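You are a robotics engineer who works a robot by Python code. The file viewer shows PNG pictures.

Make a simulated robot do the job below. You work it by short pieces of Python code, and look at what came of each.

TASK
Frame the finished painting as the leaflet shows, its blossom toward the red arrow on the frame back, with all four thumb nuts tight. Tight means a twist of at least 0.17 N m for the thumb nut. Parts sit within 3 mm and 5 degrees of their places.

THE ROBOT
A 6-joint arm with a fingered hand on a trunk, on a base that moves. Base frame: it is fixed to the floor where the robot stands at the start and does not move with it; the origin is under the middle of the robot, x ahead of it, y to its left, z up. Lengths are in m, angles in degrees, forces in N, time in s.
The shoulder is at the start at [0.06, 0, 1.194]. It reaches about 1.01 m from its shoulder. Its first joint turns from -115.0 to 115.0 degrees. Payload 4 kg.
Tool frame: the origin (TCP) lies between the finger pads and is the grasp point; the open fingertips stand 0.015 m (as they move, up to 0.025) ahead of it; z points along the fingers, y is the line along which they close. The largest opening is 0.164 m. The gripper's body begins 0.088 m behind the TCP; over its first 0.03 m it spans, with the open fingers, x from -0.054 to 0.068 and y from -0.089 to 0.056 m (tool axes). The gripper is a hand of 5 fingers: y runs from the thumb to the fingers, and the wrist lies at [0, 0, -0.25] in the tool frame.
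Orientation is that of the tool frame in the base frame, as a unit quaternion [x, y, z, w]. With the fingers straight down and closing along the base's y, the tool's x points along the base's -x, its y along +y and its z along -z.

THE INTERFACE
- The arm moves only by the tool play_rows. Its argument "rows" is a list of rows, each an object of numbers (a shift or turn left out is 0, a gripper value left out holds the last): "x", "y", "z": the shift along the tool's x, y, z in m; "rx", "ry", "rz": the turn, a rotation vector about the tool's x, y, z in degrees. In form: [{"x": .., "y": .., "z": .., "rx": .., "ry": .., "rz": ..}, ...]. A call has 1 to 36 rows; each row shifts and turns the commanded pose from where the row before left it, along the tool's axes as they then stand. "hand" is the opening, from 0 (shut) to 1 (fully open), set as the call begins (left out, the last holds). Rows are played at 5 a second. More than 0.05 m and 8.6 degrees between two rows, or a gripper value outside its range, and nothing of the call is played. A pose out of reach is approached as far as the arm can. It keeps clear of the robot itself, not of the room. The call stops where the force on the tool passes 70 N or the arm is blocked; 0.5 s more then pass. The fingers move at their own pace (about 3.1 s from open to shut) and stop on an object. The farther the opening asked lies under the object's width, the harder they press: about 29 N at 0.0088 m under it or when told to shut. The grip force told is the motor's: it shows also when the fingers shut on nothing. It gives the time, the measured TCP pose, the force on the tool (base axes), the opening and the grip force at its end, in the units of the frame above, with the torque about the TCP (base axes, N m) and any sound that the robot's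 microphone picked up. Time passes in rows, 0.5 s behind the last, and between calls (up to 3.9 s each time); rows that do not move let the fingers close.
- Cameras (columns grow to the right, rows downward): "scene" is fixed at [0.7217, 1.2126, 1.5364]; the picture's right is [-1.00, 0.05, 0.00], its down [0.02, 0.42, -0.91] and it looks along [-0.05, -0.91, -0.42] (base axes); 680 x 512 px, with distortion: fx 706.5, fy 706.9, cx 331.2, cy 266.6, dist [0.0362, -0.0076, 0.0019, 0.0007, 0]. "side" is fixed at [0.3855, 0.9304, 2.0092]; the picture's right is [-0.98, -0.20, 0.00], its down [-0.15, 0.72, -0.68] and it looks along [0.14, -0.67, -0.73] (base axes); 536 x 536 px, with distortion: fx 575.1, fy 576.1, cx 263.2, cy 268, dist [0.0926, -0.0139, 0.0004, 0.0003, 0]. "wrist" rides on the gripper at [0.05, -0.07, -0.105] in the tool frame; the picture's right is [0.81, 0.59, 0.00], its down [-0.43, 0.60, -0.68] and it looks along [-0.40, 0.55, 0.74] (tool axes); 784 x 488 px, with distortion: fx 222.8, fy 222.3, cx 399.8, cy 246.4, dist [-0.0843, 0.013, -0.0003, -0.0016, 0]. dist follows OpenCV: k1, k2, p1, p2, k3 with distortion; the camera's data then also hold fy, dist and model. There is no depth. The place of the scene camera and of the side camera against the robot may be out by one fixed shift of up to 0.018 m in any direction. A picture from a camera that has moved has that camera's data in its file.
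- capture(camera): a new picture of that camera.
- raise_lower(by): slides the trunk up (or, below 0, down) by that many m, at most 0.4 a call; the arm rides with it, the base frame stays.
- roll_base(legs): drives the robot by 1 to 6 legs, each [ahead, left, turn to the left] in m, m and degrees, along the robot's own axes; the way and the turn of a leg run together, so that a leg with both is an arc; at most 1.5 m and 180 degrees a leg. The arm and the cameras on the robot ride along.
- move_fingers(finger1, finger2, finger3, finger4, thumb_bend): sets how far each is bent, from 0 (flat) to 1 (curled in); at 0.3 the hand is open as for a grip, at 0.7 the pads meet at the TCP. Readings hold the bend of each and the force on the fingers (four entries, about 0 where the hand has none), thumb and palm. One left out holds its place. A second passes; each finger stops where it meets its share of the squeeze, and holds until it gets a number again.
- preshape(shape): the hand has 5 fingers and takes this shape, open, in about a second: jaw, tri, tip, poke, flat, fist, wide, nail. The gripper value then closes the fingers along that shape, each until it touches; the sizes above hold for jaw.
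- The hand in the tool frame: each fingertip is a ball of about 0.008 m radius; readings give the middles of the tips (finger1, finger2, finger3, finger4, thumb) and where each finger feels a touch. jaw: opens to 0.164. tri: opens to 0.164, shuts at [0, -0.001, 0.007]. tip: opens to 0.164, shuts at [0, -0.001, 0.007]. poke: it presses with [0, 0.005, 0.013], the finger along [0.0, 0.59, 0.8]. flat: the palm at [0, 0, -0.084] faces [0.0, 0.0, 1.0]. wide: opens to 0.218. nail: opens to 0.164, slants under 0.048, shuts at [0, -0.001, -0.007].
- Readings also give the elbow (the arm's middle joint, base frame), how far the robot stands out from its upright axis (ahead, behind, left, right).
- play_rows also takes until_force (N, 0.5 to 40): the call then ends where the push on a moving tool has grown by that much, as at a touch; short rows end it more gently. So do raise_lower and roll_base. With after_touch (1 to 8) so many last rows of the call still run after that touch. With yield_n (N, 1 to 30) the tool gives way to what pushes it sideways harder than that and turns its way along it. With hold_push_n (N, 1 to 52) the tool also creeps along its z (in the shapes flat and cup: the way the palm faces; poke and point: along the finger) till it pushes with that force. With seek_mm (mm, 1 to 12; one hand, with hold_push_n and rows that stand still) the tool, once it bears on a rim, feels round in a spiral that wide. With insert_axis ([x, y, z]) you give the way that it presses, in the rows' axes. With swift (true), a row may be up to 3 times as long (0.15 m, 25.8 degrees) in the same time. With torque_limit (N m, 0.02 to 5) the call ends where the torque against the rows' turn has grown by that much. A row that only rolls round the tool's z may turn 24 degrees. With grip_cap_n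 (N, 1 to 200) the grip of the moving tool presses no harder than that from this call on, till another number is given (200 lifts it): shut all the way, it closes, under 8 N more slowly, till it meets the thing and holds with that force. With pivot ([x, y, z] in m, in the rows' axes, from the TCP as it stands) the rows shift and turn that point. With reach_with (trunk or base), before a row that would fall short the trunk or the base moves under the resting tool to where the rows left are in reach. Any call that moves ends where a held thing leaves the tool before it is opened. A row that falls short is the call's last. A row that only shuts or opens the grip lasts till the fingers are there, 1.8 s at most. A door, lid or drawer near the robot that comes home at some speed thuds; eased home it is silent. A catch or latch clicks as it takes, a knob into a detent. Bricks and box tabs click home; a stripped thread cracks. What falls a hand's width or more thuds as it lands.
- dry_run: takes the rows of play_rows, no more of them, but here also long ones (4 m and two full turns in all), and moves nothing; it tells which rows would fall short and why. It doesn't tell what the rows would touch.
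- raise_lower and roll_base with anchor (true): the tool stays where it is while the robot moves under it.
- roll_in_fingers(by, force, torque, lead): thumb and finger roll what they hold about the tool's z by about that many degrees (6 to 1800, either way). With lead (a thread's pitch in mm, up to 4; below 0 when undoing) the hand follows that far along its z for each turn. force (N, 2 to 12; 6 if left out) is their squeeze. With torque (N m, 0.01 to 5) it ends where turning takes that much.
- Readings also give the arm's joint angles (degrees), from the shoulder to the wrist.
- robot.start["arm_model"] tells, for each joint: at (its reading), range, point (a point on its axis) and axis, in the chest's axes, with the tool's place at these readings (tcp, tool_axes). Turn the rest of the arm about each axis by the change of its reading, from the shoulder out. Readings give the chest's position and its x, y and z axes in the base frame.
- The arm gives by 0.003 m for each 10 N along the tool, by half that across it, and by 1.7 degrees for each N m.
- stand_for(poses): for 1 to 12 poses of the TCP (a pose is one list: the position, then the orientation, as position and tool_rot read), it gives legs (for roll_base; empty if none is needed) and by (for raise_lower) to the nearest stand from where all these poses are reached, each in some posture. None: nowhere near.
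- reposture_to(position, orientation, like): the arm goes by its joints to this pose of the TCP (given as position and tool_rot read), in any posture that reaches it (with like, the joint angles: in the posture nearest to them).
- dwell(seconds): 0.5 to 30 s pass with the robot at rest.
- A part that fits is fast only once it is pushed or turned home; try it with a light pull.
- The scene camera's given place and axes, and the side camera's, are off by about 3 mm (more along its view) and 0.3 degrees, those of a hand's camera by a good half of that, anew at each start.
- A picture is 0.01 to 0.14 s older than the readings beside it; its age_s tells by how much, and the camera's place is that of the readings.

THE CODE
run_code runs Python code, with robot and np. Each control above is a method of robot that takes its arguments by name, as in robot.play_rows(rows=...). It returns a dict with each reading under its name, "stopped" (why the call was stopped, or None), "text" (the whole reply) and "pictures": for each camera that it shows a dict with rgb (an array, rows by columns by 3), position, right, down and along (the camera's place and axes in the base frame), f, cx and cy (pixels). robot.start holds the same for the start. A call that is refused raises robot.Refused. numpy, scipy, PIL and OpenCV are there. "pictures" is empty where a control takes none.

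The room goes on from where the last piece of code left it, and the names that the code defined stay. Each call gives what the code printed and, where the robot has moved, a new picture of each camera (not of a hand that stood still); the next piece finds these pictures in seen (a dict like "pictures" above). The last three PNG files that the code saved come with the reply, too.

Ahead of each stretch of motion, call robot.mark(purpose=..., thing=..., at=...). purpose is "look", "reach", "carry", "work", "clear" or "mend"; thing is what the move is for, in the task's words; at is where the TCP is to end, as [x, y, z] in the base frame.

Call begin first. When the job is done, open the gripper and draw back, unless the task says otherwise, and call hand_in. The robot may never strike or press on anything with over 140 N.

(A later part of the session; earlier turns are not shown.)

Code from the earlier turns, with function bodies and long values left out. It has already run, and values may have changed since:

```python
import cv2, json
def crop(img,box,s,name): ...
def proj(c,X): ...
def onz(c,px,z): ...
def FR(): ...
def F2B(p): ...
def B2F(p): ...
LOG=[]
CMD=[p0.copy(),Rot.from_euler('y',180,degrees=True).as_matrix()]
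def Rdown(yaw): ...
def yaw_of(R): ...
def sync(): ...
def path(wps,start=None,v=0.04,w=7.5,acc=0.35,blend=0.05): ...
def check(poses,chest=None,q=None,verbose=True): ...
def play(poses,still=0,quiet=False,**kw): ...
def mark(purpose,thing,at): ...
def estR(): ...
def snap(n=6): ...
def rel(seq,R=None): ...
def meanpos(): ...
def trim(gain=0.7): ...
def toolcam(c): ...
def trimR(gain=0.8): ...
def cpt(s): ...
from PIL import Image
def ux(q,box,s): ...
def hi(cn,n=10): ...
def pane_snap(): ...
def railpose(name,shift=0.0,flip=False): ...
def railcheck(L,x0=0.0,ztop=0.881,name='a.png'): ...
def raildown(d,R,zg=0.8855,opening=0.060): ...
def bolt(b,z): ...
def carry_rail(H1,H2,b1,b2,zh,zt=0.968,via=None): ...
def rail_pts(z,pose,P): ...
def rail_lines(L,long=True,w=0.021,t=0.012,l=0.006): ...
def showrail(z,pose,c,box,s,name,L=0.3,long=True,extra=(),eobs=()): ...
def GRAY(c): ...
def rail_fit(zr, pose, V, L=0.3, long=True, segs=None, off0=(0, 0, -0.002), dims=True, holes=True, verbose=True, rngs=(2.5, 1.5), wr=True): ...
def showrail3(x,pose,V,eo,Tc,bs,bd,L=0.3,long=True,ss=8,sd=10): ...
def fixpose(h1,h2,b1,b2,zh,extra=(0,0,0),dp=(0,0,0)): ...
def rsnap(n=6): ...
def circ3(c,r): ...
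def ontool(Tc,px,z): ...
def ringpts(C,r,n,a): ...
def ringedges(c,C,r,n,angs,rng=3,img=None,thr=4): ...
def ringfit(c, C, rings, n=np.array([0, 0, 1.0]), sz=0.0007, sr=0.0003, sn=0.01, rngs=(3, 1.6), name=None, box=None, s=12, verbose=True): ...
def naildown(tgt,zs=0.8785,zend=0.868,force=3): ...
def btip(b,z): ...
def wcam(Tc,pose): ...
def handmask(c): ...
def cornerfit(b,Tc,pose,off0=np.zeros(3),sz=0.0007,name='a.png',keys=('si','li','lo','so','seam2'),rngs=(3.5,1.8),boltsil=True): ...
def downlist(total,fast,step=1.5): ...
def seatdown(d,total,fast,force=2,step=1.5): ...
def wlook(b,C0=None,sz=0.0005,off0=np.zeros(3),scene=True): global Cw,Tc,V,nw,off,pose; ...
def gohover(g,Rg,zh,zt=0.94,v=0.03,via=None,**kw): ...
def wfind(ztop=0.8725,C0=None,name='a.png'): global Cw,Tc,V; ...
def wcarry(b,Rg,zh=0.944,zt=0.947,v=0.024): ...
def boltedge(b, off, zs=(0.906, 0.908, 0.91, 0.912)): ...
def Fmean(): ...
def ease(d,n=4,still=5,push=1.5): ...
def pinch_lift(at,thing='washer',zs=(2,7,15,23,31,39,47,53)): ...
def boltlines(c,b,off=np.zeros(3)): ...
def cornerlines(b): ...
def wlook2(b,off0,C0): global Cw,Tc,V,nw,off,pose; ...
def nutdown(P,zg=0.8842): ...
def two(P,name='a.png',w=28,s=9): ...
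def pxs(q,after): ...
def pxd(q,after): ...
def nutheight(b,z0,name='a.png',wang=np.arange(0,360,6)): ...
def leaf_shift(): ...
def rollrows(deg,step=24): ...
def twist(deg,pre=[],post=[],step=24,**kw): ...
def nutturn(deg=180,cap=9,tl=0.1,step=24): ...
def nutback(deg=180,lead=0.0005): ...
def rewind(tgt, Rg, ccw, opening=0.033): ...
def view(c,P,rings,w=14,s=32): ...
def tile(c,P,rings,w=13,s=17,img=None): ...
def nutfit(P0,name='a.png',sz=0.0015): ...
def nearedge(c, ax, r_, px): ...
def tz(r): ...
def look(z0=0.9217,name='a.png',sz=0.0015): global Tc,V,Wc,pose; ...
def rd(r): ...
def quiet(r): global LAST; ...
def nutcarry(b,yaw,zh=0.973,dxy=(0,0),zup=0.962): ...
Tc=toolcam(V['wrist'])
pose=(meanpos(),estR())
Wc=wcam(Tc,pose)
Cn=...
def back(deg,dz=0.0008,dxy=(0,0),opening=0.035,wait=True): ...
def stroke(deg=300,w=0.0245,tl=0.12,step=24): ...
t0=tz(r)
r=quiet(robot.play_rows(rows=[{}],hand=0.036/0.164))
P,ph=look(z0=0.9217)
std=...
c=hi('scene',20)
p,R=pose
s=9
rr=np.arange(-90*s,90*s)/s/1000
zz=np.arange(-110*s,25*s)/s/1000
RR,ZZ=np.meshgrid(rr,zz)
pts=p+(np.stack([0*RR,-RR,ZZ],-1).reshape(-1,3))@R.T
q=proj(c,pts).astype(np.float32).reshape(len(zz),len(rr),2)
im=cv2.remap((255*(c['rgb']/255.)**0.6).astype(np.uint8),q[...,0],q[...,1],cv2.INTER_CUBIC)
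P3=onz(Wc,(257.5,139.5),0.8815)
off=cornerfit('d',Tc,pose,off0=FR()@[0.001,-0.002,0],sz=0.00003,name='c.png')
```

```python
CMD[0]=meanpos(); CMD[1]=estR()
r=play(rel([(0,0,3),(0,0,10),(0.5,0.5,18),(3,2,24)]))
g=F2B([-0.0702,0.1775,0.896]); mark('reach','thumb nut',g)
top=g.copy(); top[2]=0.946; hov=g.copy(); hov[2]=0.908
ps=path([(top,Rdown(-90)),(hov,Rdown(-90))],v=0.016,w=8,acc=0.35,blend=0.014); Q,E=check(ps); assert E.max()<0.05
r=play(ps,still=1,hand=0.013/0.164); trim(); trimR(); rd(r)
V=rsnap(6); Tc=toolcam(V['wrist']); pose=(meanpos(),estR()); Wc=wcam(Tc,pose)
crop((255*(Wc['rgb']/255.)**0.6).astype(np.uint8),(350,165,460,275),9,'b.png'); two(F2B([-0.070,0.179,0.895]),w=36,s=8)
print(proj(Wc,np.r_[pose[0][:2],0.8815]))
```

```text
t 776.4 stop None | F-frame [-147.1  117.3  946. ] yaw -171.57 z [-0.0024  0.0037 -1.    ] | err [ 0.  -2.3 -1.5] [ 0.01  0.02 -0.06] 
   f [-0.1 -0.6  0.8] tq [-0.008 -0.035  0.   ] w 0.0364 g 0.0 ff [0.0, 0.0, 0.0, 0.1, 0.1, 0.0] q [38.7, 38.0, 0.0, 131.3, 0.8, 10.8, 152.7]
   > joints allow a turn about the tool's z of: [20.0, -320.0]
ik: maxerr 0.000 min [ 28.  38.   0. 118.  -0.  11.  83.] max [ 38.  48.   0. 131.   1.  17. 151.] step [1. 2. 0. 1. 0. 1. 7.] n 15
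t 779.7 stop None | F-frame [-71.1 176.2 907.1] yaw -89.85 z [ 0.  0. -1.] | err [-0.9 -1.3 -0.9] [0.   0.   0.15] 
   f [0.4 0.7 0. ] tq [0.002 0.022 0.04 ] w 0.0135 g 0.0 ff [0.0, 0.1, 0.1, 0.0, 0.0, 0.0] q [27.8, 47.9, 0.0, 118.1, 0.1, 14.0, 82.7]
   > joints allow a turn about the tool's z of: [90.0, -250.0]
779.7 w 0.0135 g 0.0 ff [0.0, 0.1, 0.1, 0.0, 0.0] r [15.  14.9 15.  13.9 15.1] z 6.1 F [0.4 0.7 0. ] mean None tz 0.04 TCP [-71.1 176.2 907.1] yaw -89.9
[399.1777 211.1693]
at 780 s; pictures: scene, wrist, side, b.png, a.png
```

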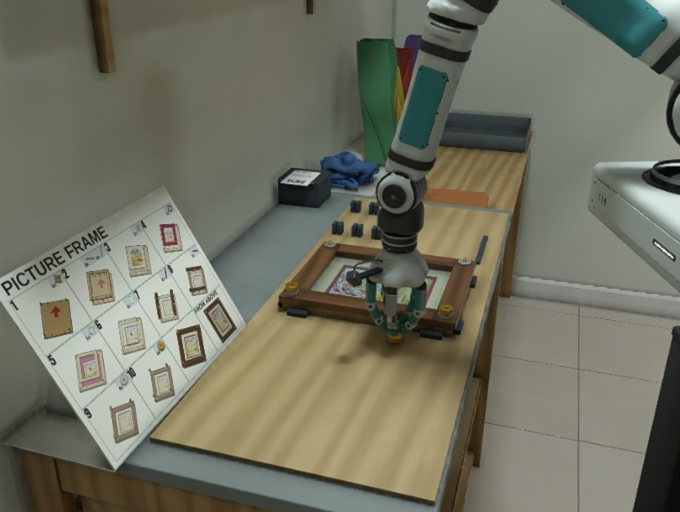

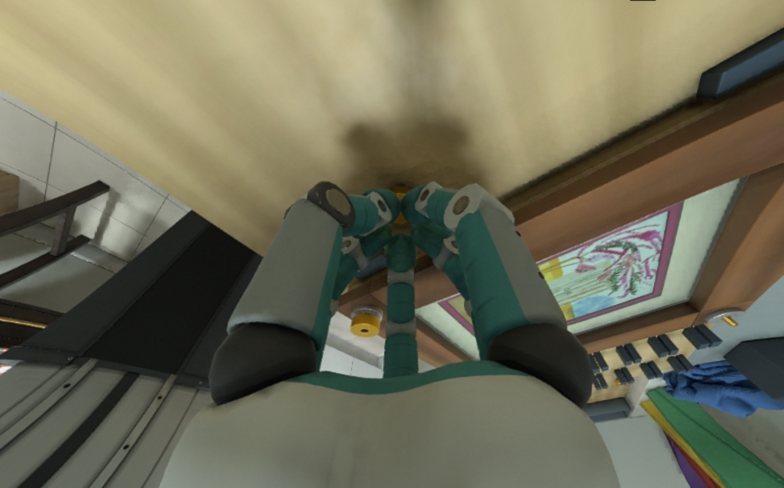

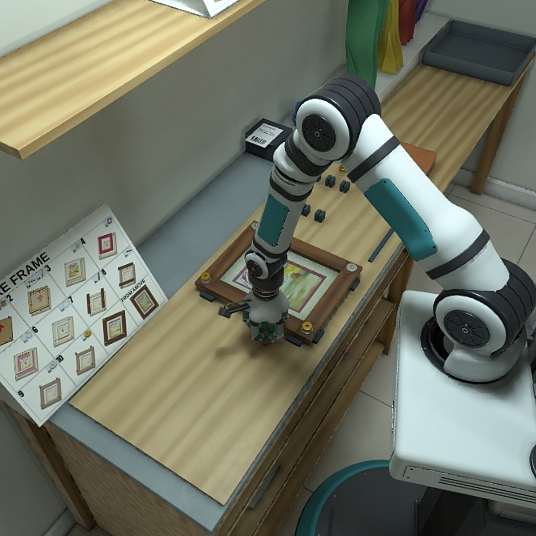

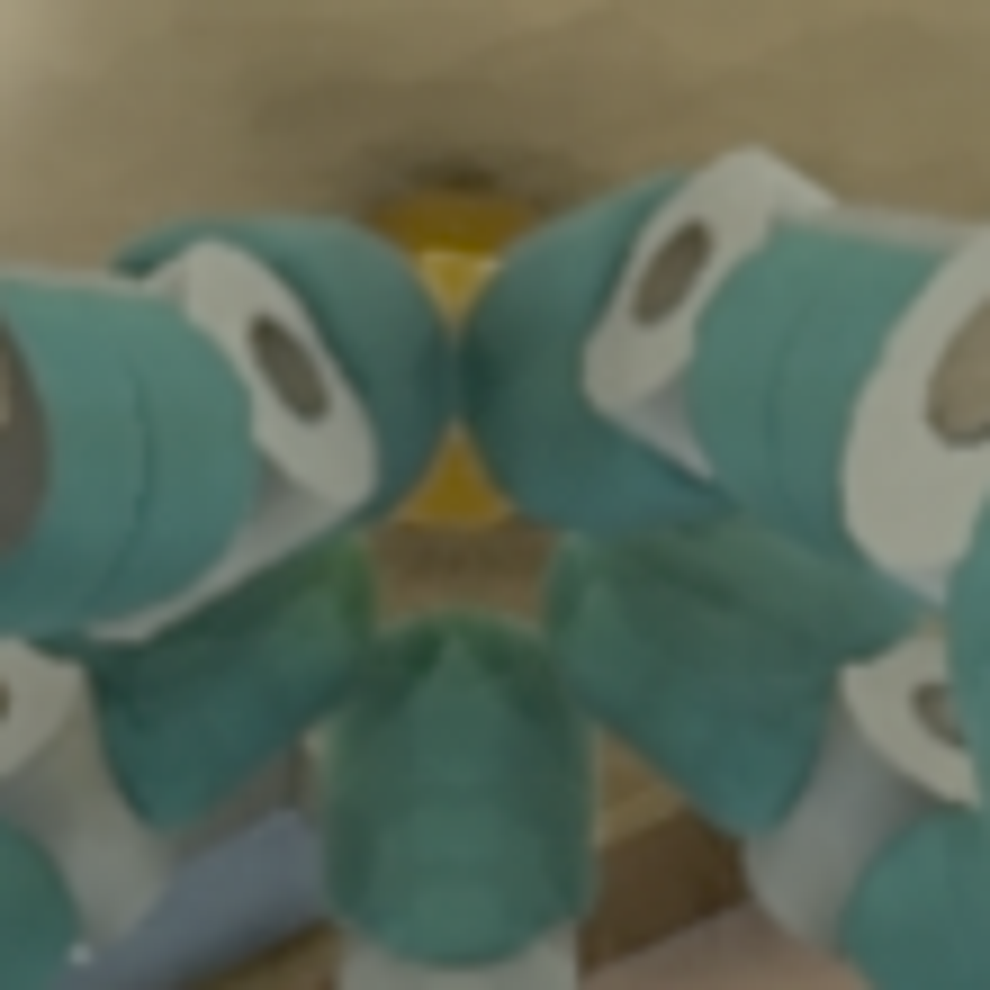

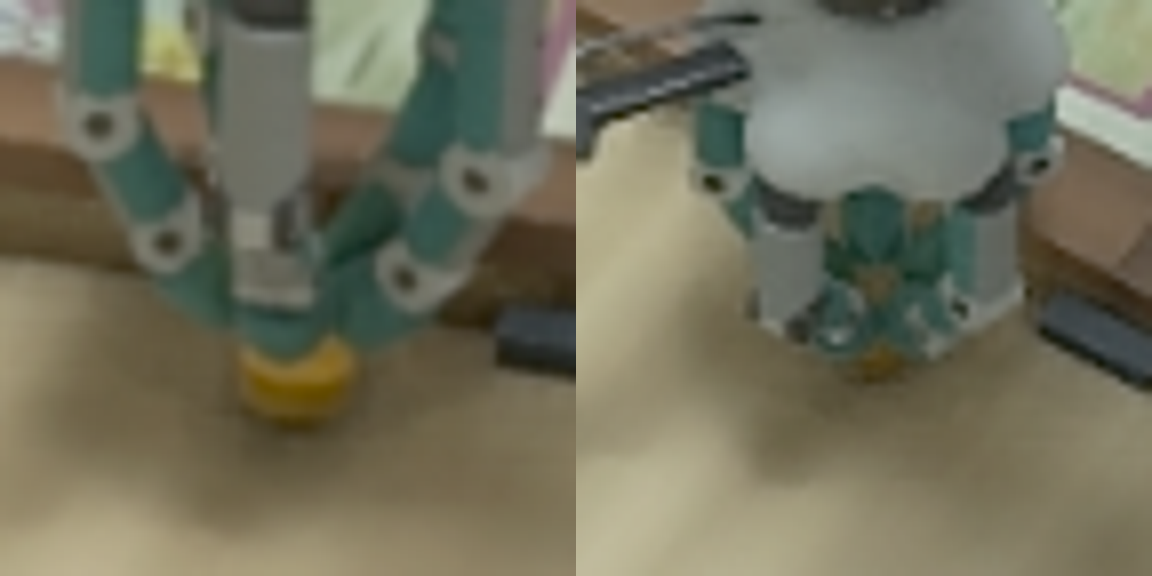

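```python
A=onz(Wc,ux((455,250),(350,165),9),0.8815); B=onz(Wc,ux((455,525),(350,165),9),0.8815); C3=(A+B)/2; print(np.round(B2F(C3)*1000,1),np.linalg.norm(A-B),np.round(B2F(pose[0])*1000,1))
d=(C3-pose[0])@FR()*1000; d=np.clip(d[:2]*0.7,-2.5,2.5)
r=seatdown(d,15,8,force=2,step=1.5); rd(r)
assert r['stopped'] and 0.892<meanpos()[2]<0.899
mark('work','thumb nut',meanpos()+FR()@[0,0.018,0])
r=play(rel([(0,v,0) for v in (0.5,2.5,6,10,14,17,18)]),hold_push_n=3); rd(r); CMD[0]=meanpos(); CMD[1]=estR()
V=rsnap(6); two(F2B([-0.070,0.190,0.895]),w=36,s=8)
```

```text
[-69.  178.7 881.5] 0.02437340184226504 [-70.8 177.2 907.2]
t 781.7 stop stopped in row 7: the force on the tool changed by as much as was asked; the commanded pose now lies on the row's line, as far along as the tool got | F-frame [-69.8 178.5 897.4] yaw -89.85 z [ 0.  0. -1.] | err [-0.5  0.2  5.5] [-0.01 -0.03  0.03] 
   f [0.1 0.6 1.8] tq [0.006 0.013 0.02 ] w 0.0134 g 0.0 ff [0.1, 0.0, 0.1, 1.0, 0.0, 0.0] q [27.6, 49.5, 0.0, 117.3, 0.1, 13.2, 82.9]
   > touch: [-, -, -, [-0.0132, -0.0019, 0.0166], -]
   > joints allow a turn about the tool's z of: [90.0, -250.0]
   > stopped in row 7: the force on the tool changed by as much as was asked; the commanded pose now lies on the row's line, as far along as the tool got
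TCP [-70.  179.1 897.4]
781.7 w 0.0134 g 0.0 ff [0.1, 0.0, 0.1, 1.0, 0.0] r [15.  14.8 15.  14.8 15.1] z 6.5 F [0.1 0.6 1.8] mean None tz 0.02 TCP [-69.8 178.5 897.4] yaw -89.9
t 783.6 stop None | F-frame [-69.6 195.6 897.7] yaw -89.85 z [ 0.0004 -0.002  -1.    ] | err [ 0.4 -1.5  0.3] [-0.12 -0.06  0.01] 
   f [ 0.2 -0.7  5. ] tq [-0.048  0.014  0.03 ] w 0.0132 g 0.0 ff [0.0, 2.1, 0.6, 3.4, 0.0, 0.0] q [25.2, 49.5, 0.0, 117.4, -0.2, 13.0, 85.7]
   > touch: [-, [0.0071, 0.0119, 0.0147], [-0.011, 0.0088, 0.0167], [-0.0124, -0.0007, 0.0145], -]
   > joints allow a turn about the tool's z of: [90.0, -260.0]
783.6 w 0.0132 g 0.0 ff [0.0, 2.1, 0.6, 3.4, 0.0] r [15.  14.6 14.8 13.7 15.1] z 6.9 F [ 0.2 -0.7  5. ] mean None tz 0.03 TCP [-69.6 195.6 897.7] yaw -89.9
at 784 s; pictures: scene, wrist, side, a.png
```

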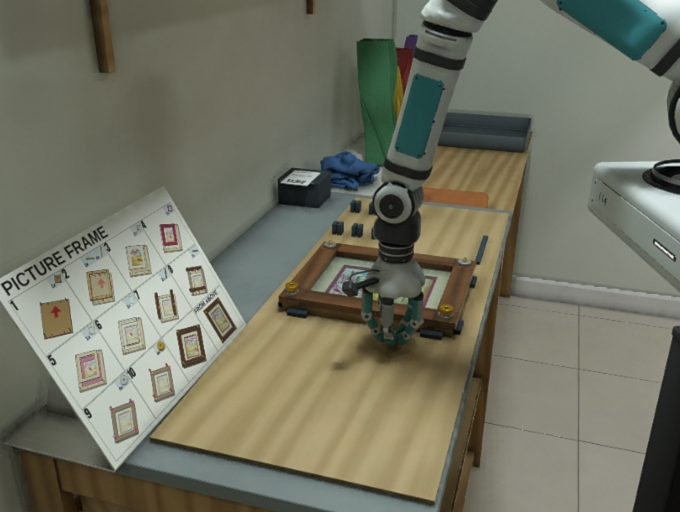

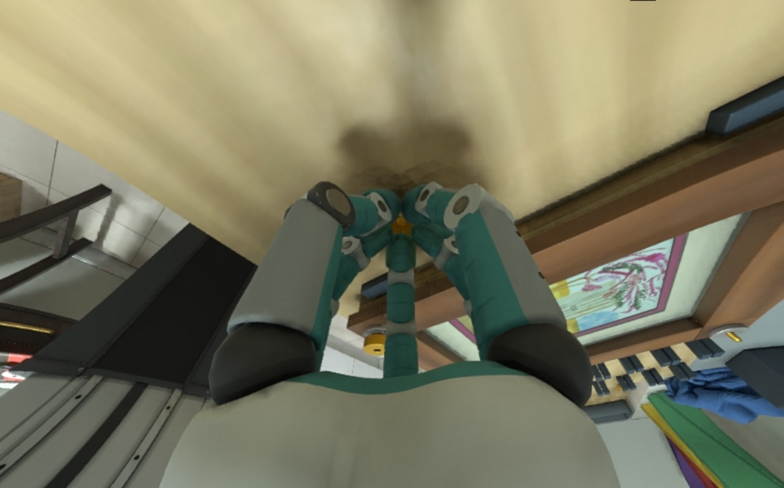

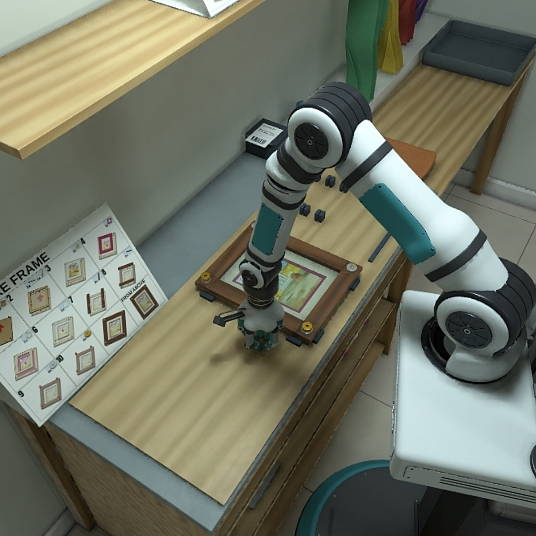

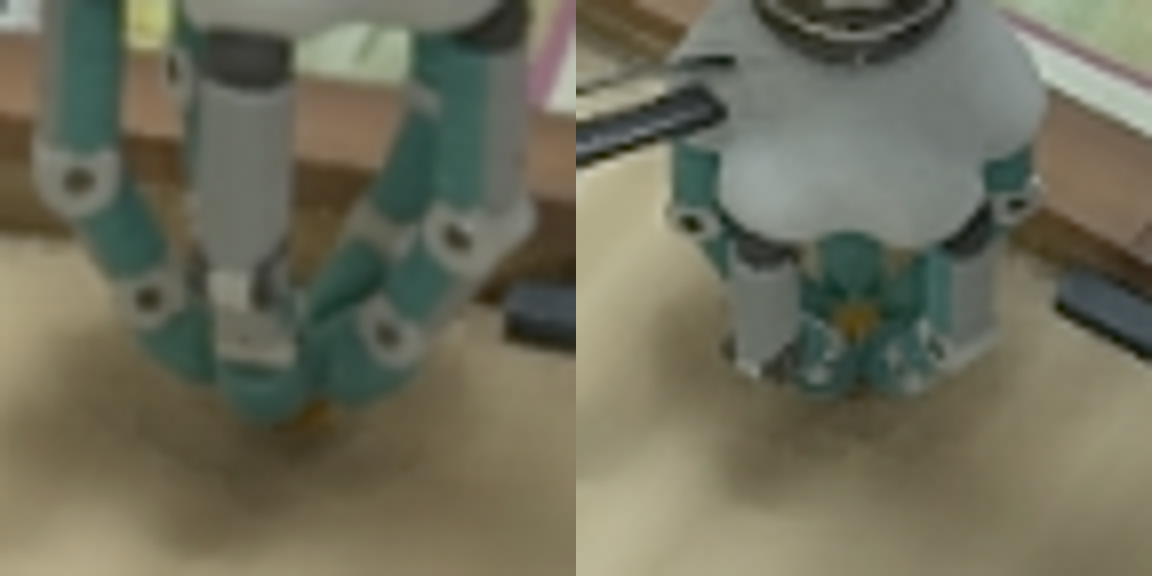

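```python
mark('reach','thumb nut',F2B([-0.070,0.194,0.8843]))
r=play(rel([(0,0,2.5),(0,0,4.5)]))
r=play([],still=1,hand=0.036/0.164); rd(r)
P3,ph=look(z0=0.8815,sz=0.0004)
```

```text
t 784.4 stop None | F-frame [-70.9 196.  900.2] yaw -89.85 z [ 0.  0. -1.] | err [-1.7 -0.3 -1.8] [0.08 0.03 0.06] 
   f [ 0.1 -0.3 -0.2] tq [-0.002 -0.022 -0.01 ] w 0.0135 g 0.0 ff [0.0, 0.0, 0.0, 0.0, 0.0, 0.0] q [25.2, 48.9, 0.0, 117.9, 0.1, 13.2, 85.3]
   > joints allow a turn about the tool's z of: [90.0, -260.0]
t 785.3 stop None | F-frame [-70.4 195.9 900.3] yaw -89.85 z [ 0.  0. -1.] | err [-1.3 -0.3 -1.7] [0.08 0.03 0.06] 
   f [-0.5  0.   0.7] tq [ 0.016 -0.015  0.   ] w 0.0362 g 0.0 ff [0.1, 0.0, 0.0, 0.0, 0.0, 0.0] q [25.2, 48.9, 0.0, 117.9, 0.1, 13.2, 85.3]
   > mean force: [0.09, 0.5, -0.3]
   > joints allow a turn about the tool's z of: [90.0, -260.0]
785.3 w 0.0362 g 0.0 ff [0.1, 0.0, 0.0, 0.0, 0.0] r [25.5 25.9 25.8 25.6 24.7] z 6.2 F [-0.5  0.   0.7] mean [-0.1  0.5 -0.3] tz 0.00 TCP [-70.4 195.9 900.3] yaw -89.9
nut top [-69.65 196.16 881.45] [12.18  3.31] TCP [-70.33 196.02 900.25]
corner phase 28.7 amp 0.09 n 126 res 0.13
at 785 s; pictures: scene, wrist, side, a.png
```

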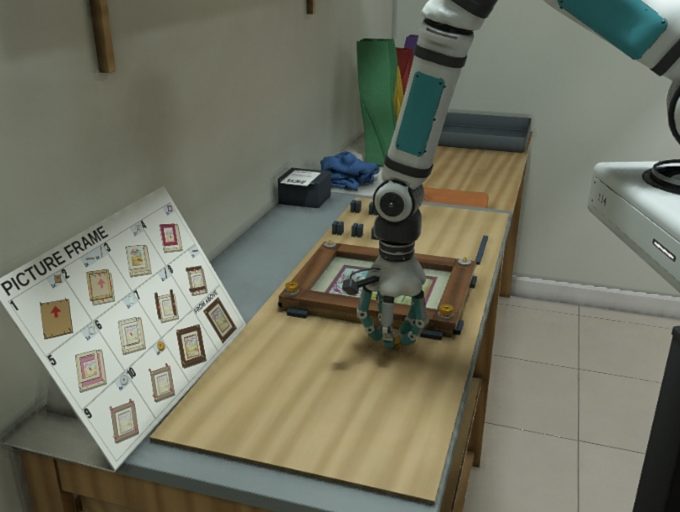

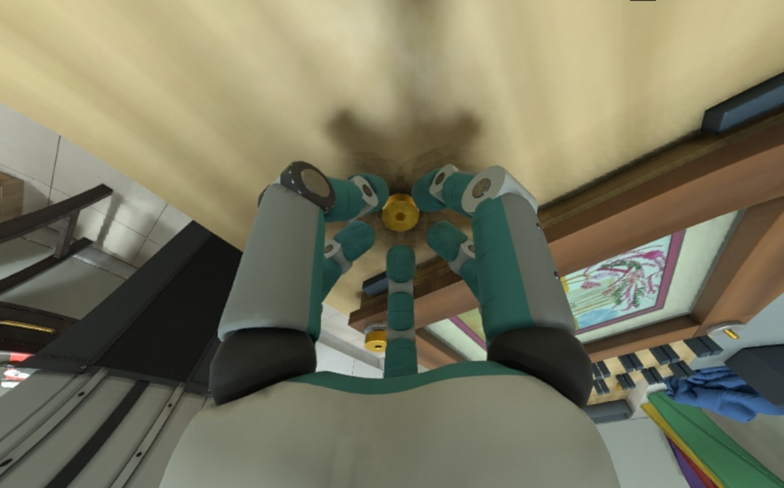

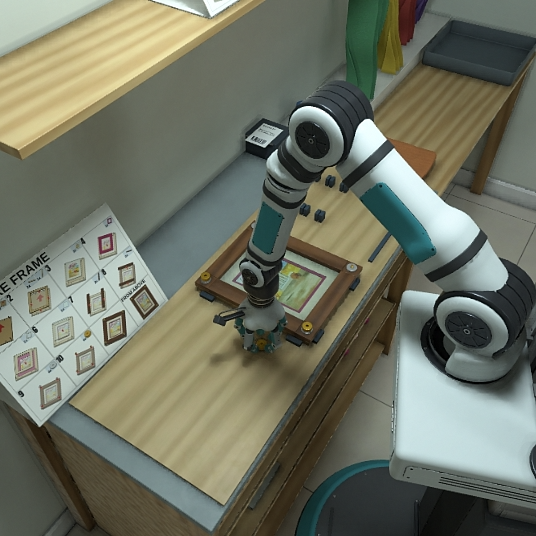

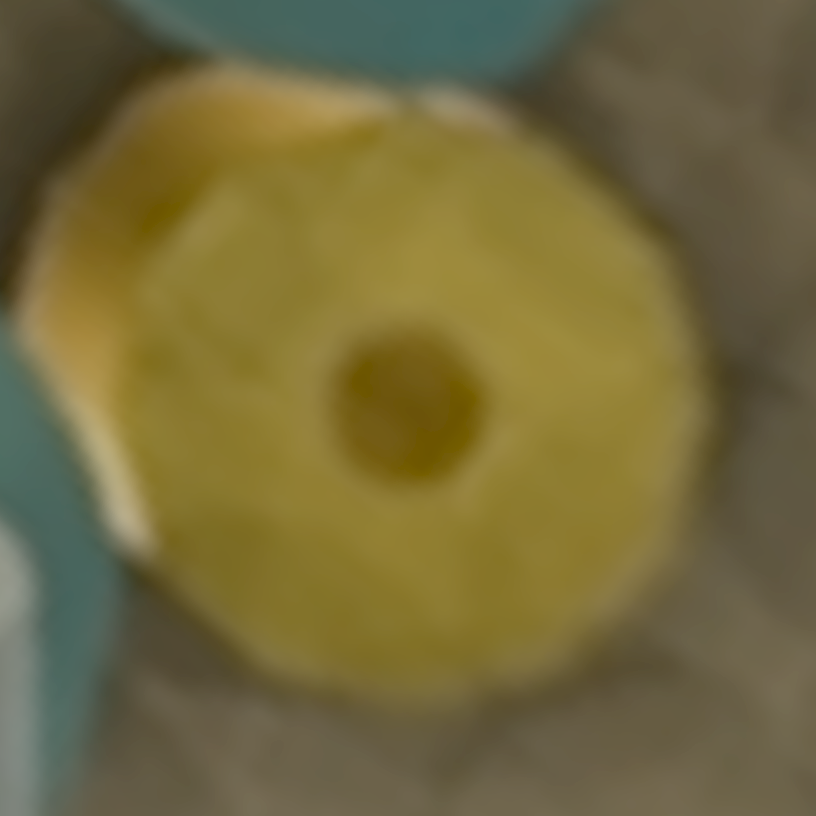

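```python
CMD[0]=meanpos(); CMD[1]=estR()
r=nutdown(P3-FR()@[0.0005,0,0],zg=0.8838); rd(r)
assert meanpos()[2]<0.886
r=quiet(robot.play_rows(rows=[{},{}],hand=0.0232/0.164))
assert min(r['finger forces'][:5])>2
mark('carry','thumb nut',btip('b',0.928))
CMD[0]=meanpos(); CMD[1]=estR()
def nutcarry(b,yaw,zh=0.973,dxy=(0,0),zup=0.962,blend=0.025):
    up=CMD[0].copy(); up[2]=zup; top=btip(b,zh)+FR()@[dxy[0],dxy[1],0]
    ps=path([(up,CMD[1]),(top,Rdown(yaw))],v=0.026,w=8,acc=0.22,blend=blend); Q,E=check(ps); assert E.max()<0.05
    r=play(ps,still=1); trim(); trimR(); return r
r=nutcarry('b',104,dxy=(0.000,-0.002)); rd(r)
def boltlook(b):
    global V,Tc,pose,Wc,Cn,off
    V=snap(10); Tc=toolcam(V['wrist']); pose=(meanpos(),estR()); Wc=wcam(Tc,pose)
    Cn,nn,rn=ringfit(Tc,ontool(Tc,(400,232),0.003),[(0.0032,0,np.arange(0,360,15))],n=np.array([0,0,1.]),sr=0.0001,sz=0.0003,sn=0.003); print(proj(Tc,Cn))
    off=cornerfit(b,Tc,pose,off0=FR()@[0.000,-0.002,0],sz=0.00003)
    crop((255*(Wc['rgb']/255.)**0.7).astype(np.uint8),(378,165,423,210),22,'b.png')
boltlook('b')
```

```text
t 787.4 stop stopped in row 8: the force on the tool changed by as much as was asked; the commanded pose now lies on the row's line, as far along as the tool got | F-frame [-69.5 196.4 884.3] yaw -89.85 z [ 0.  0. -1.] | err [0.6 0.2 0.5] [-0.01 -0.04  0.01] 
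   f [ 0.1 -0.6 -0.5] tq [-0.013  0.006  0.   ] w 0.0369 g 0.2 ff [0.1, 0.0, 0.0, 0.1, 0.0, 0.0] q [25.1, 51.4, 0.0, 116.7, 0.2, 11.9, 85.4]
   > joints allow a turn about the tool's z of: [90.0, -260.0]
   > stopped in row 8: the force on the tool changed by as much as was asked; the commanded pose now lies on the row's line, as far along as the tool got
TCP [-70.  196.7 884.4]
787.4 w 0.0369 g 0.2 ff [0.1, 0.0, 0.0, 0.1, 0.0] r [26.3 25.9 25.8 25.6 24.7] z 5.9 F [ 0.1 -0.6 -0.5] mean None tz 0.00 TCP [-69.5 196.4 884.3] yaw -89.9
789.1 w 0.0242 g 7.0 ff [5.2, 5.9, 5.2, 5.7, 5.1] r [17.4 17.4 17.  17.6 18.4] z 5.3 F [ 0.5 -1.   0.5] mean [-0.1  0.   0.1] tz 0.01 TCP [-69.5 196.4 884.2] yaw -89.9
ik: maxerr 4.234 min [ 25.  38.   0. 116.   0.  12.  85.] max [ 72.  51.   0. 123.  32.  23. 172.] step [3. 4. 0. 1. 5. 2. 6.] n 28
Traceback (most recent call last):
  File "code260", line 12, in <module>
    r=nutcarry('b',104,dxy=(0.000,-0.002)); rd(r)
  File "code260", line 10, in nutcarry
    ps=path([(up,CMD[1]),(top,Rdown(yaw))],v=0.026,w=8,acc=0.22,blend=blend); Q,E=check(ps); assert E.max()<0.05
                                                                                                    ^^^^^^^^^^^^
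AssertionError
at 789 s; pictures: scene, wrist, side
```

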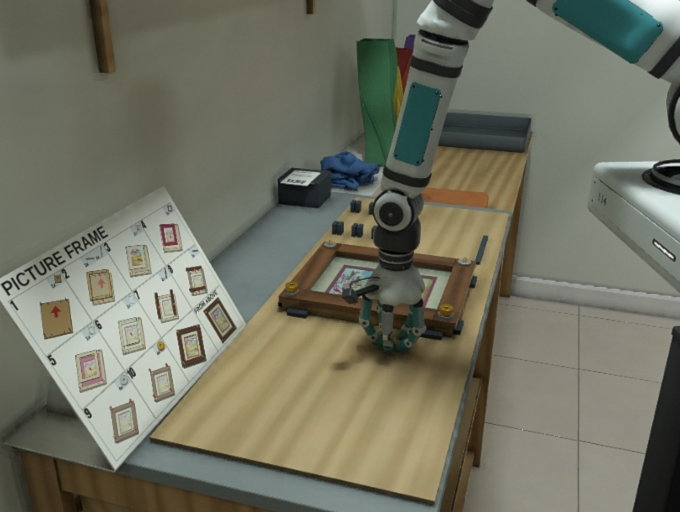

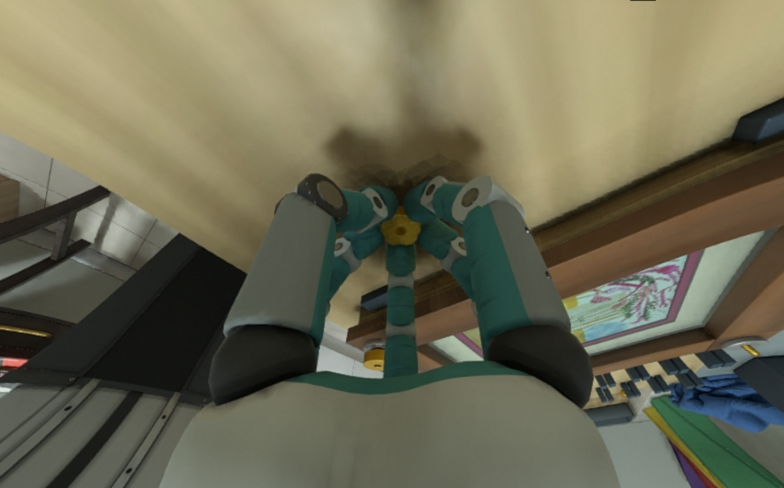

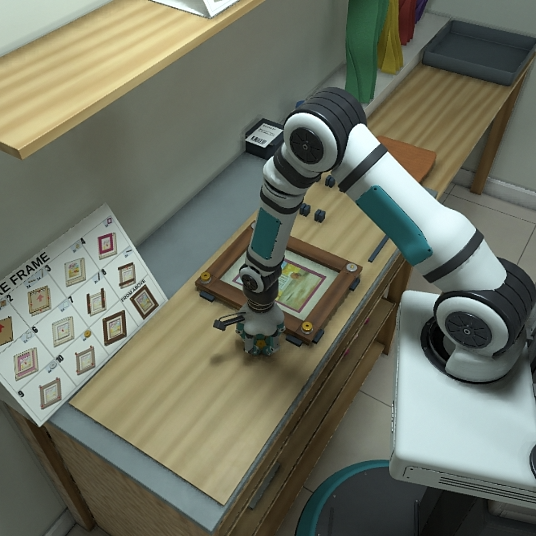

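```python
def nutcarry(b,yaw,zh=0.973,dxy=(0,0),zup=0.962,blend=0.025):
    up=CMD[0].copy(); up[2]=zup; top=btip(b,zh)+FR()@[dxy[0],dxy[1],0]; y0=yaw_of(CMD[1])
    ps=path([(up,CMD[1]),((up+top)/2,Rdown((y0+yaw)/2)),(top,Rdown(yaw))],v=0.026,w=8,acc=0.22,blend=blend); Q,E=check(ps); assert E.max()<0.05
    r=play(ps,still=1); trim(); trimR(); return r
def boltlook(b):
    global V,Tc,pose,Wc,Cn,off
    V=snap(10); Tc=toolcam(V['wrist']); pose=(meanpos(),estR()); Wc=wcam(Tc,pose)
    Cn,nn,rn=ringfit(Tc,ontool(Tc,(400,232),0.003),[(0.0032,0,np.arange(0,360,15))],n=np.array([0,0,1.]),sr=0.0001,sz=0.0003,sn=0.003); print(proj(Tc,Cn))
    off=cornerfit(b,Tc,pose,off0=FR()@[0.000,-0.002,0],sz=0.00003)
    crop((255*(Wc['rgb']/255.)**0.7).astype(np.uint8),(378,165,423,210),22,'b.png')
r=nutcarry('b',104,dxy=(0.000,-0.002)); rd(r)
boltlook('b')
```

```text
ik: maxerr 0.000 min [  25.   38.    0.  110.    0.   12. -150.] max [ 67.  51.   0. 123.   0.  27.  85.] step [ 2.  4.  0.  1.  0.  2. 10.] n 31
t 796.4 stop None | F-frame [-150.1 -121.7  974.3] yaw 104.11 z [-0.0037  0.0051 -1.    ] | err [ 0.3 -0.1  1.3] [0.29 0.21 0.11] 
   f [-0.4  0.4  0.6] tq [-0.021 -0.029  0.   ] w 0.0251 g 5.8 ff [3.1, 5.1, 3.4, 5.3, 3.2, 0.0] q [66.5, 42.8, 0.0, 109.9, 0.1, 27.4, -149.8]
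   > touch: [[0.0111, -0.0053, 0.0051], [0.0059, 0.0111, 0.0046], [-0.0065, 0.01, 0.006], [-0.0118, -0.0028, 0.005], [0.001, -0.0115, 0.0055]]
   > joints allow a turn about the tool's z of: [320.0, -20.0]
796.4 w 0.0251 g 5.8 ff [3.1, 5.1, 3.4, 5.3, 3.2] r [18.2 19.1 17.4 19.8 18.4] z 5.2 F [-0.4  0.4  0.6] mean None tz 0.00 TCP [-150.1 -121.7  974.3] yaw 104.1
centre [ 1.2  -0.34  3.  ] tilt [ 0. -0.] radii [3.18] med res px 0.07 n [24]
[400.3501 230.7673]
frame offset F [-2.14 -3.83 -0.  ] {'lo': (21, np.float64(-0.07)), 'so': (8, np.float64(0.01))}
at 796 s; pictures: scene, wrist, side, a.png, b.png
```

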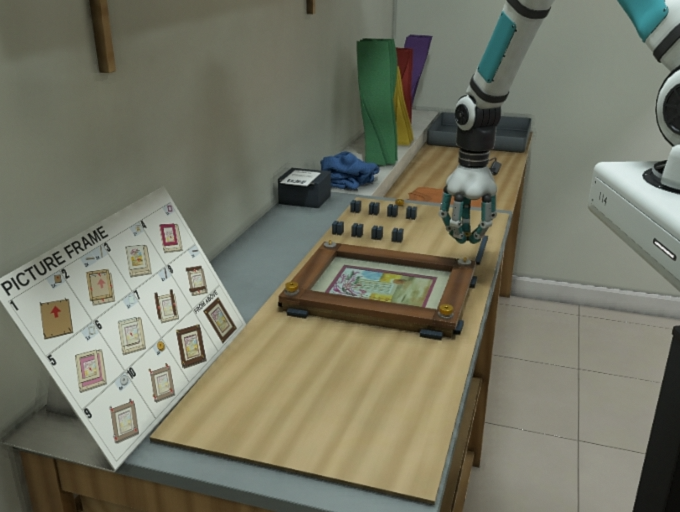

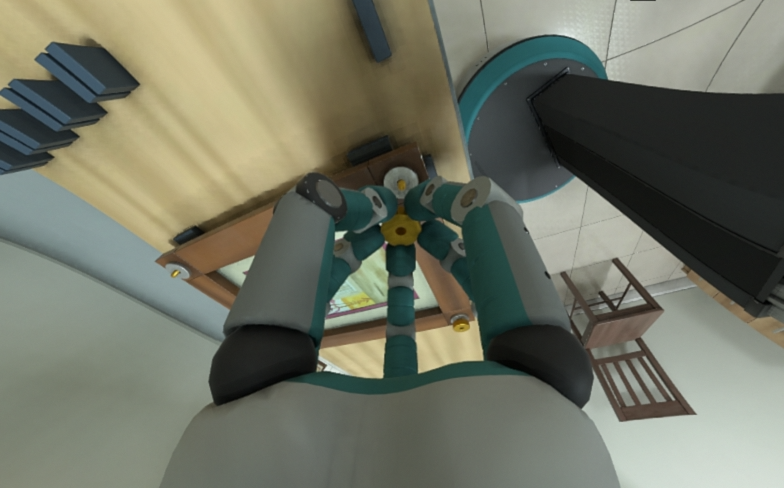

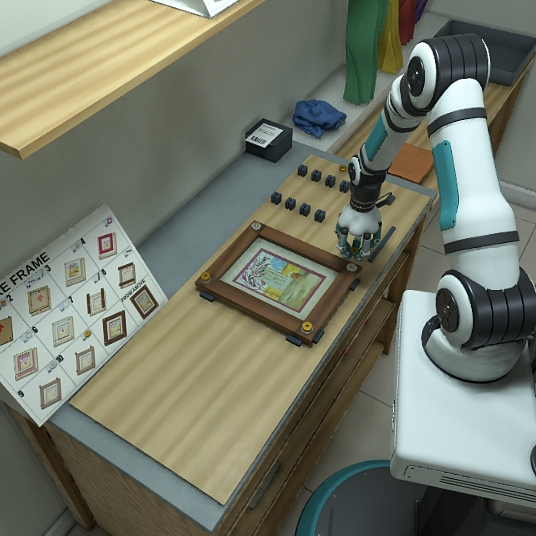

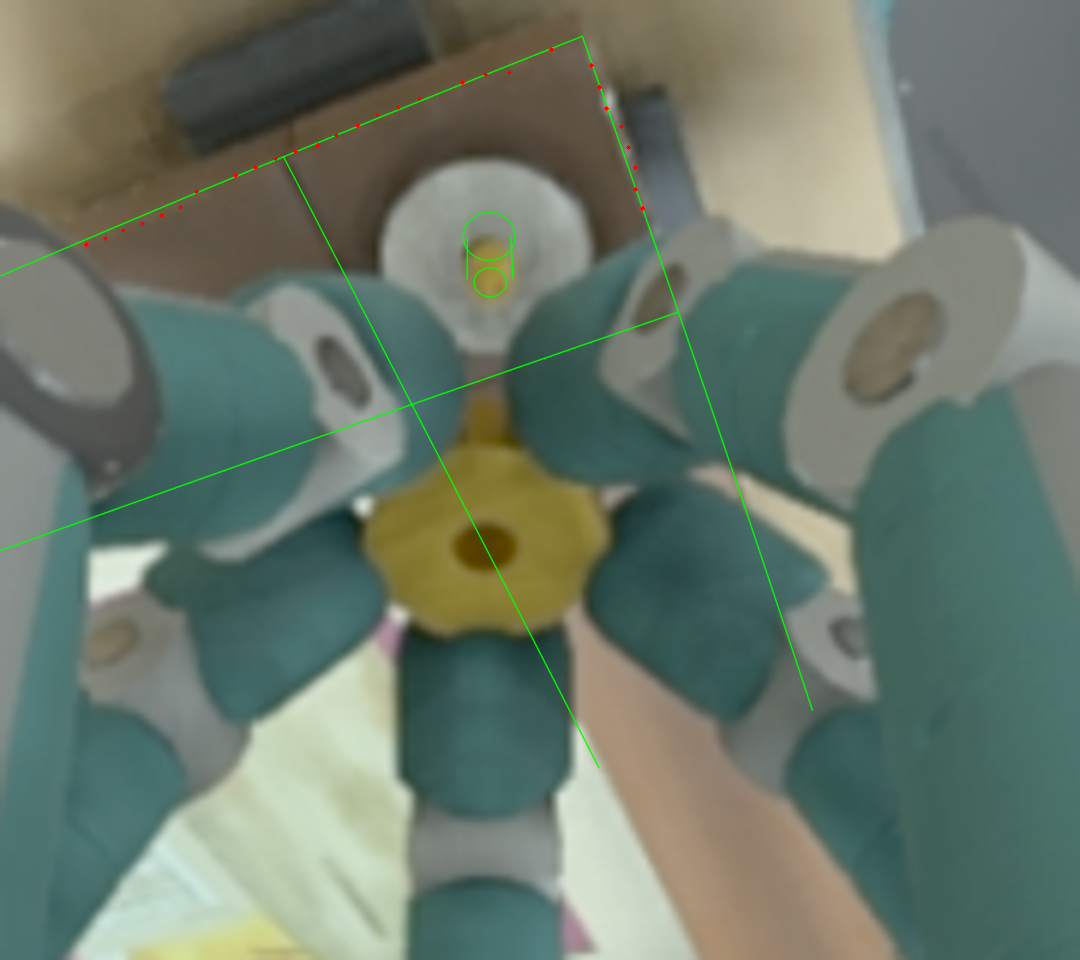

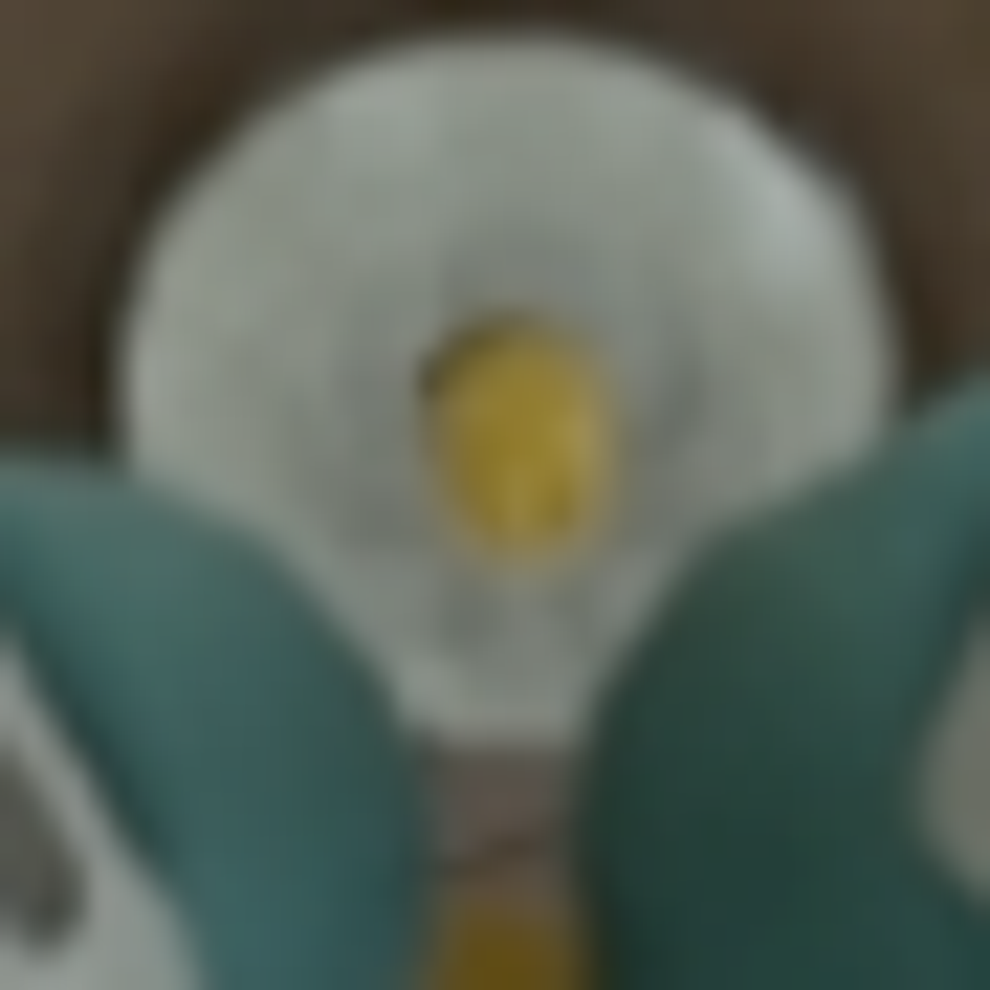

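```python
def boltshift(q):
    px=ux(q,(378,165,423,210),22); Pt=onz(Wc,px,0.9168); print('tip',px,np.round(B2F(Pt)*1000,2))
    Cw,nw,rw=ringfit(Wc,np.r_[Pt[:2],0.908],[(0.01415,0,np.arange(0,360,6))],sz=0.00003,sr=0.0005,rngs=(3,2,1.5),verbose=False); print('washer',np.round(B2F(Cw)*1000,2),rw)
    C=ontool(Tc,proj(Tc,Cn),0.0032); nb=pose[0]+pose[1]@(C+np.array([0,0,0.012])); print('nut bottom',np.round(B2F(nb)*1000,2),'TCP',np.round(B2F(pose[0])*1000,2))
    d=((Pt-nb)@FR()*1000)[:2]; print('shift',np.round(d,2)); return d
d=boltshift((525,512)); assert np.abs(d).max()<4
h=(pose[0][2]-0.9728)*1000
r=seatdown(d,46+h,35+h,force=2.5,step=1.5); rd(r)
```

```text
tip [401.3864 187.7955] [-152.33 -122.48  916.8 ]
washer [-151.67 -122.45  908.  ] [0.0141]
nut bottom [-151.25 -122.71  958.61] TCP [-150.19 -122.3   973.81]
shift [-1.08  0.24]
t 800.3 stop stopped in row 17: the force on the tool changed by as much as was asked; the commanded pose now lies on the row's line, as far along as the tool got | F-frame [-151.  -122.4  928.8] yaw 104.11 z [-0.0037  0.0051 -1.    ] | err [ 0.3 -0.6  3.2] [0.11 0.09 0.09] 
   f [-1.1 -0.7 -1.3] tq [-0.004  0.009  0.   ] w 0.0249 g 6.9 ff [4.2, 6.8, 4.2, 5.9, 4.0, 0.1] q [66.6, 49.2, 0.0, 107.5, 0.0, 23.5, -149.8]
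   > touch: [[0.0107, -0.0043, 0.0058], [0.0058, 0.0106, 0.0056], [-0.0066, 0.0095, 0.0054], [-0.0117, -0.0029, 0.0057], [0.0016, -0.0109, 0.0054]]
   > joints allow a turn about the tool's z of: [320.0, -20.0]
   > stopped in row 17: the force on the tool changed by as much as was asked; the commanded pose now lies on the row's line, as far along as the tool got
TCP [-151.3 -122.8  928.1]
800.3 w 0.0249 g 6.9 ff [4.2, 6.8, 4.2, 5.9, 4.0] r [17.4 19.1 18.8 17.6 16.6] z 4.9 F [-1.1 -0.7 -1.3] mean None tz 0.00 TCP [-151.  -122.4  928.8] yaw 104.1
at 800 s; pictures: scene, wrist, side
```

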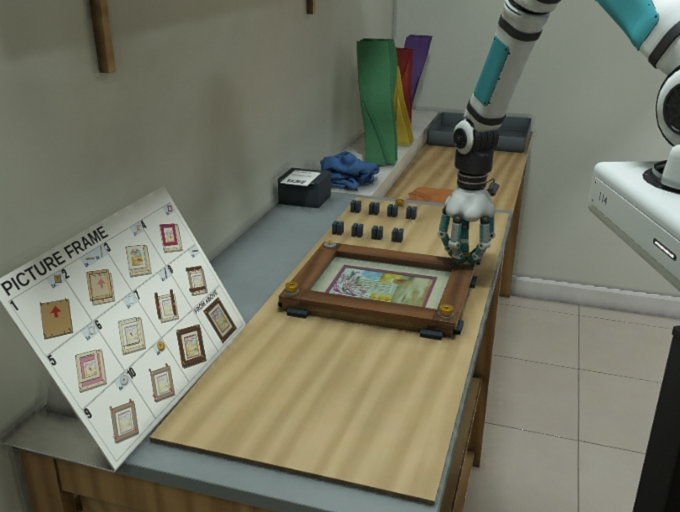

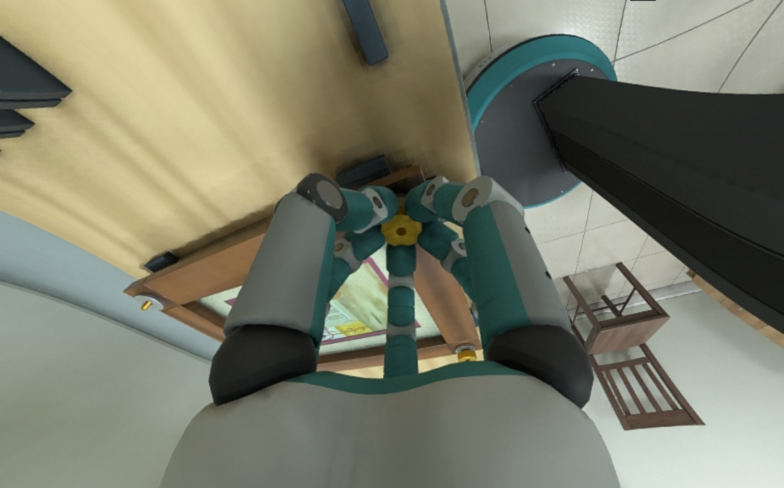

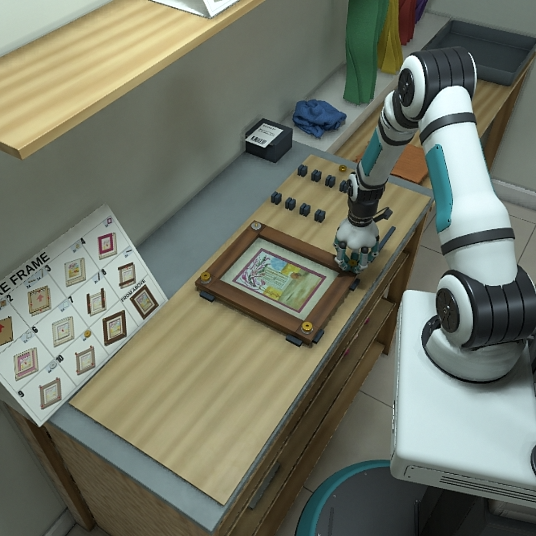

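```python
mark('work','thumb nut',btip('b',0.9225))
def rundown(n=3):
    global P,ph
    r=quiet(robot.play_rows(rows=rollrows(305,22),torque_limit=0.12,hold_push_n=2)); sync()
    if r['stopped']: return r
    z=meanpos()[2]
    r=back(305,dz=float(np.clip(z-0.9250,0,0.003)),opening=0.036); P,ph=look(z0=0.925)
    for i in range(n):
        e=(P-pose[0])@FR(); assert np.abs(e[:2]).max()<0.004 and P[2]<0.927
        r=stroke(305)
        if r['stopped']: return r
        r=back(305,dz=0.0008 if i<2 else 0.0); P,ph=look(z0=P[2]-0.0008)
    return r
r=rundown()
```

```text
804.9 w 0.0259 g 7.9 ff [4.8, 7.7, 4.8, 6.8, 4.5] r [17.4 19.1 18.8 18.  16.6] z 4.7 F [-1.7 -0.4 -0.1] mean None tz 0.00 TCP [-151.5 -122.2  926.9] yaw 158.8
809.3 w 0.0366 g 0.0 ff [0.0, 0.0, 0.0, 0.0, 0.1] r [24.9 25.3 25.5 24.9 26. ] z 6.3 F [ 0.5  0.2 -0.4] mean None tz 0.02 TCP [-150.4 -121.8  923.6] yaw 103.9
nut top [-152.46 -123.57  925.07] [12.26  3.17] TCP [-150.19 -122.88  924.07]
corner phase 11.5 amp 0.10 n 131 res 0.10
814.4 w 0.0271 g 9.1 ff [6.5, 5.6, 5.5, 6.5, 4.9] r [15.9 18.8 18.6 17.1 17.2] z 4.6 F [-0.  -0.4 -0.2] mean None tz 0.04 TCP [-149.2 -122.   924. ] yaw 159.2
819.3 w 0.0359 g 0.1 ff [0.0, 0.0, 0.0, 0.0, 0.0] r [25.7 25.9 25.9 26.2 25.8] z 6.2 F [-0.7 -0.1 -0.2] mean None tz -0.02 TCP [-151.2 -123.8  925.7] yaw 103.8
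nut top [-152.22 -122.76  925.53] [12.28  3.18] TCP [-150.7  -122.26  925.18]
corner phase 7.9 amp 0.13 n 132 res 0.10
823.5 w 0.0275 g 10.4 ff [7.6, 7.1, 7.6, 6.2, 5.0] r [17.  17.6 18.  17.3 18.2] z 4.6 F [-3.1  0.5  0.2] mean None tz 0.02 TCP [-150.3 -121.3  923.1] yaw 158.8
828.0 w 0.036 g 0.1 ff [0.1, 0.0, 0.0, 0.0, 0.1] r [25.3 24.7 25.8 25.6 26.6] z 6.1 F [ 0.3  0.3 -0.1] mean None tz 0.02 TCP [-150.5 -121.3  922.9] yaw 104.2
nut top [-152.3  -122.54  924.51] [12.25  3.14] TCP [-150.64 -120.63  922.91]
corner phase 5.2 amp 0.11 n 135 res 0.15
832.0 w 0.0263 g 4.5 ff [2.0, 2.4, 1.9, 2.4, 1.1] r [18.3 18.1 18.5 19.  18.2] z 5.3 F [-2.6  0.1 -0.7] mean None tz 0.00 TCP [-150.5 -120.9  921.9] yaw 158.8
836.5 w 0.035 g 0.0 ff [0.0, 0.1, 0.0, 0.1, 0.0] r [25.4 25.1 24.8 25.2 24.6] z 6.6 F [-0.3  0.6 -0.2] mean None tz -0.01 TCP [-151.7 -122.   922.8] yaw 104.1
nut top [-152.65 -122.73  923.49] [12.25  3.15] TCP [-151.26 -121.35  922.88]
corner phase 5.6 amp 0.11 n 132 res 0.12
at 837 s; pictures: scene, wrist, side, a.png
```

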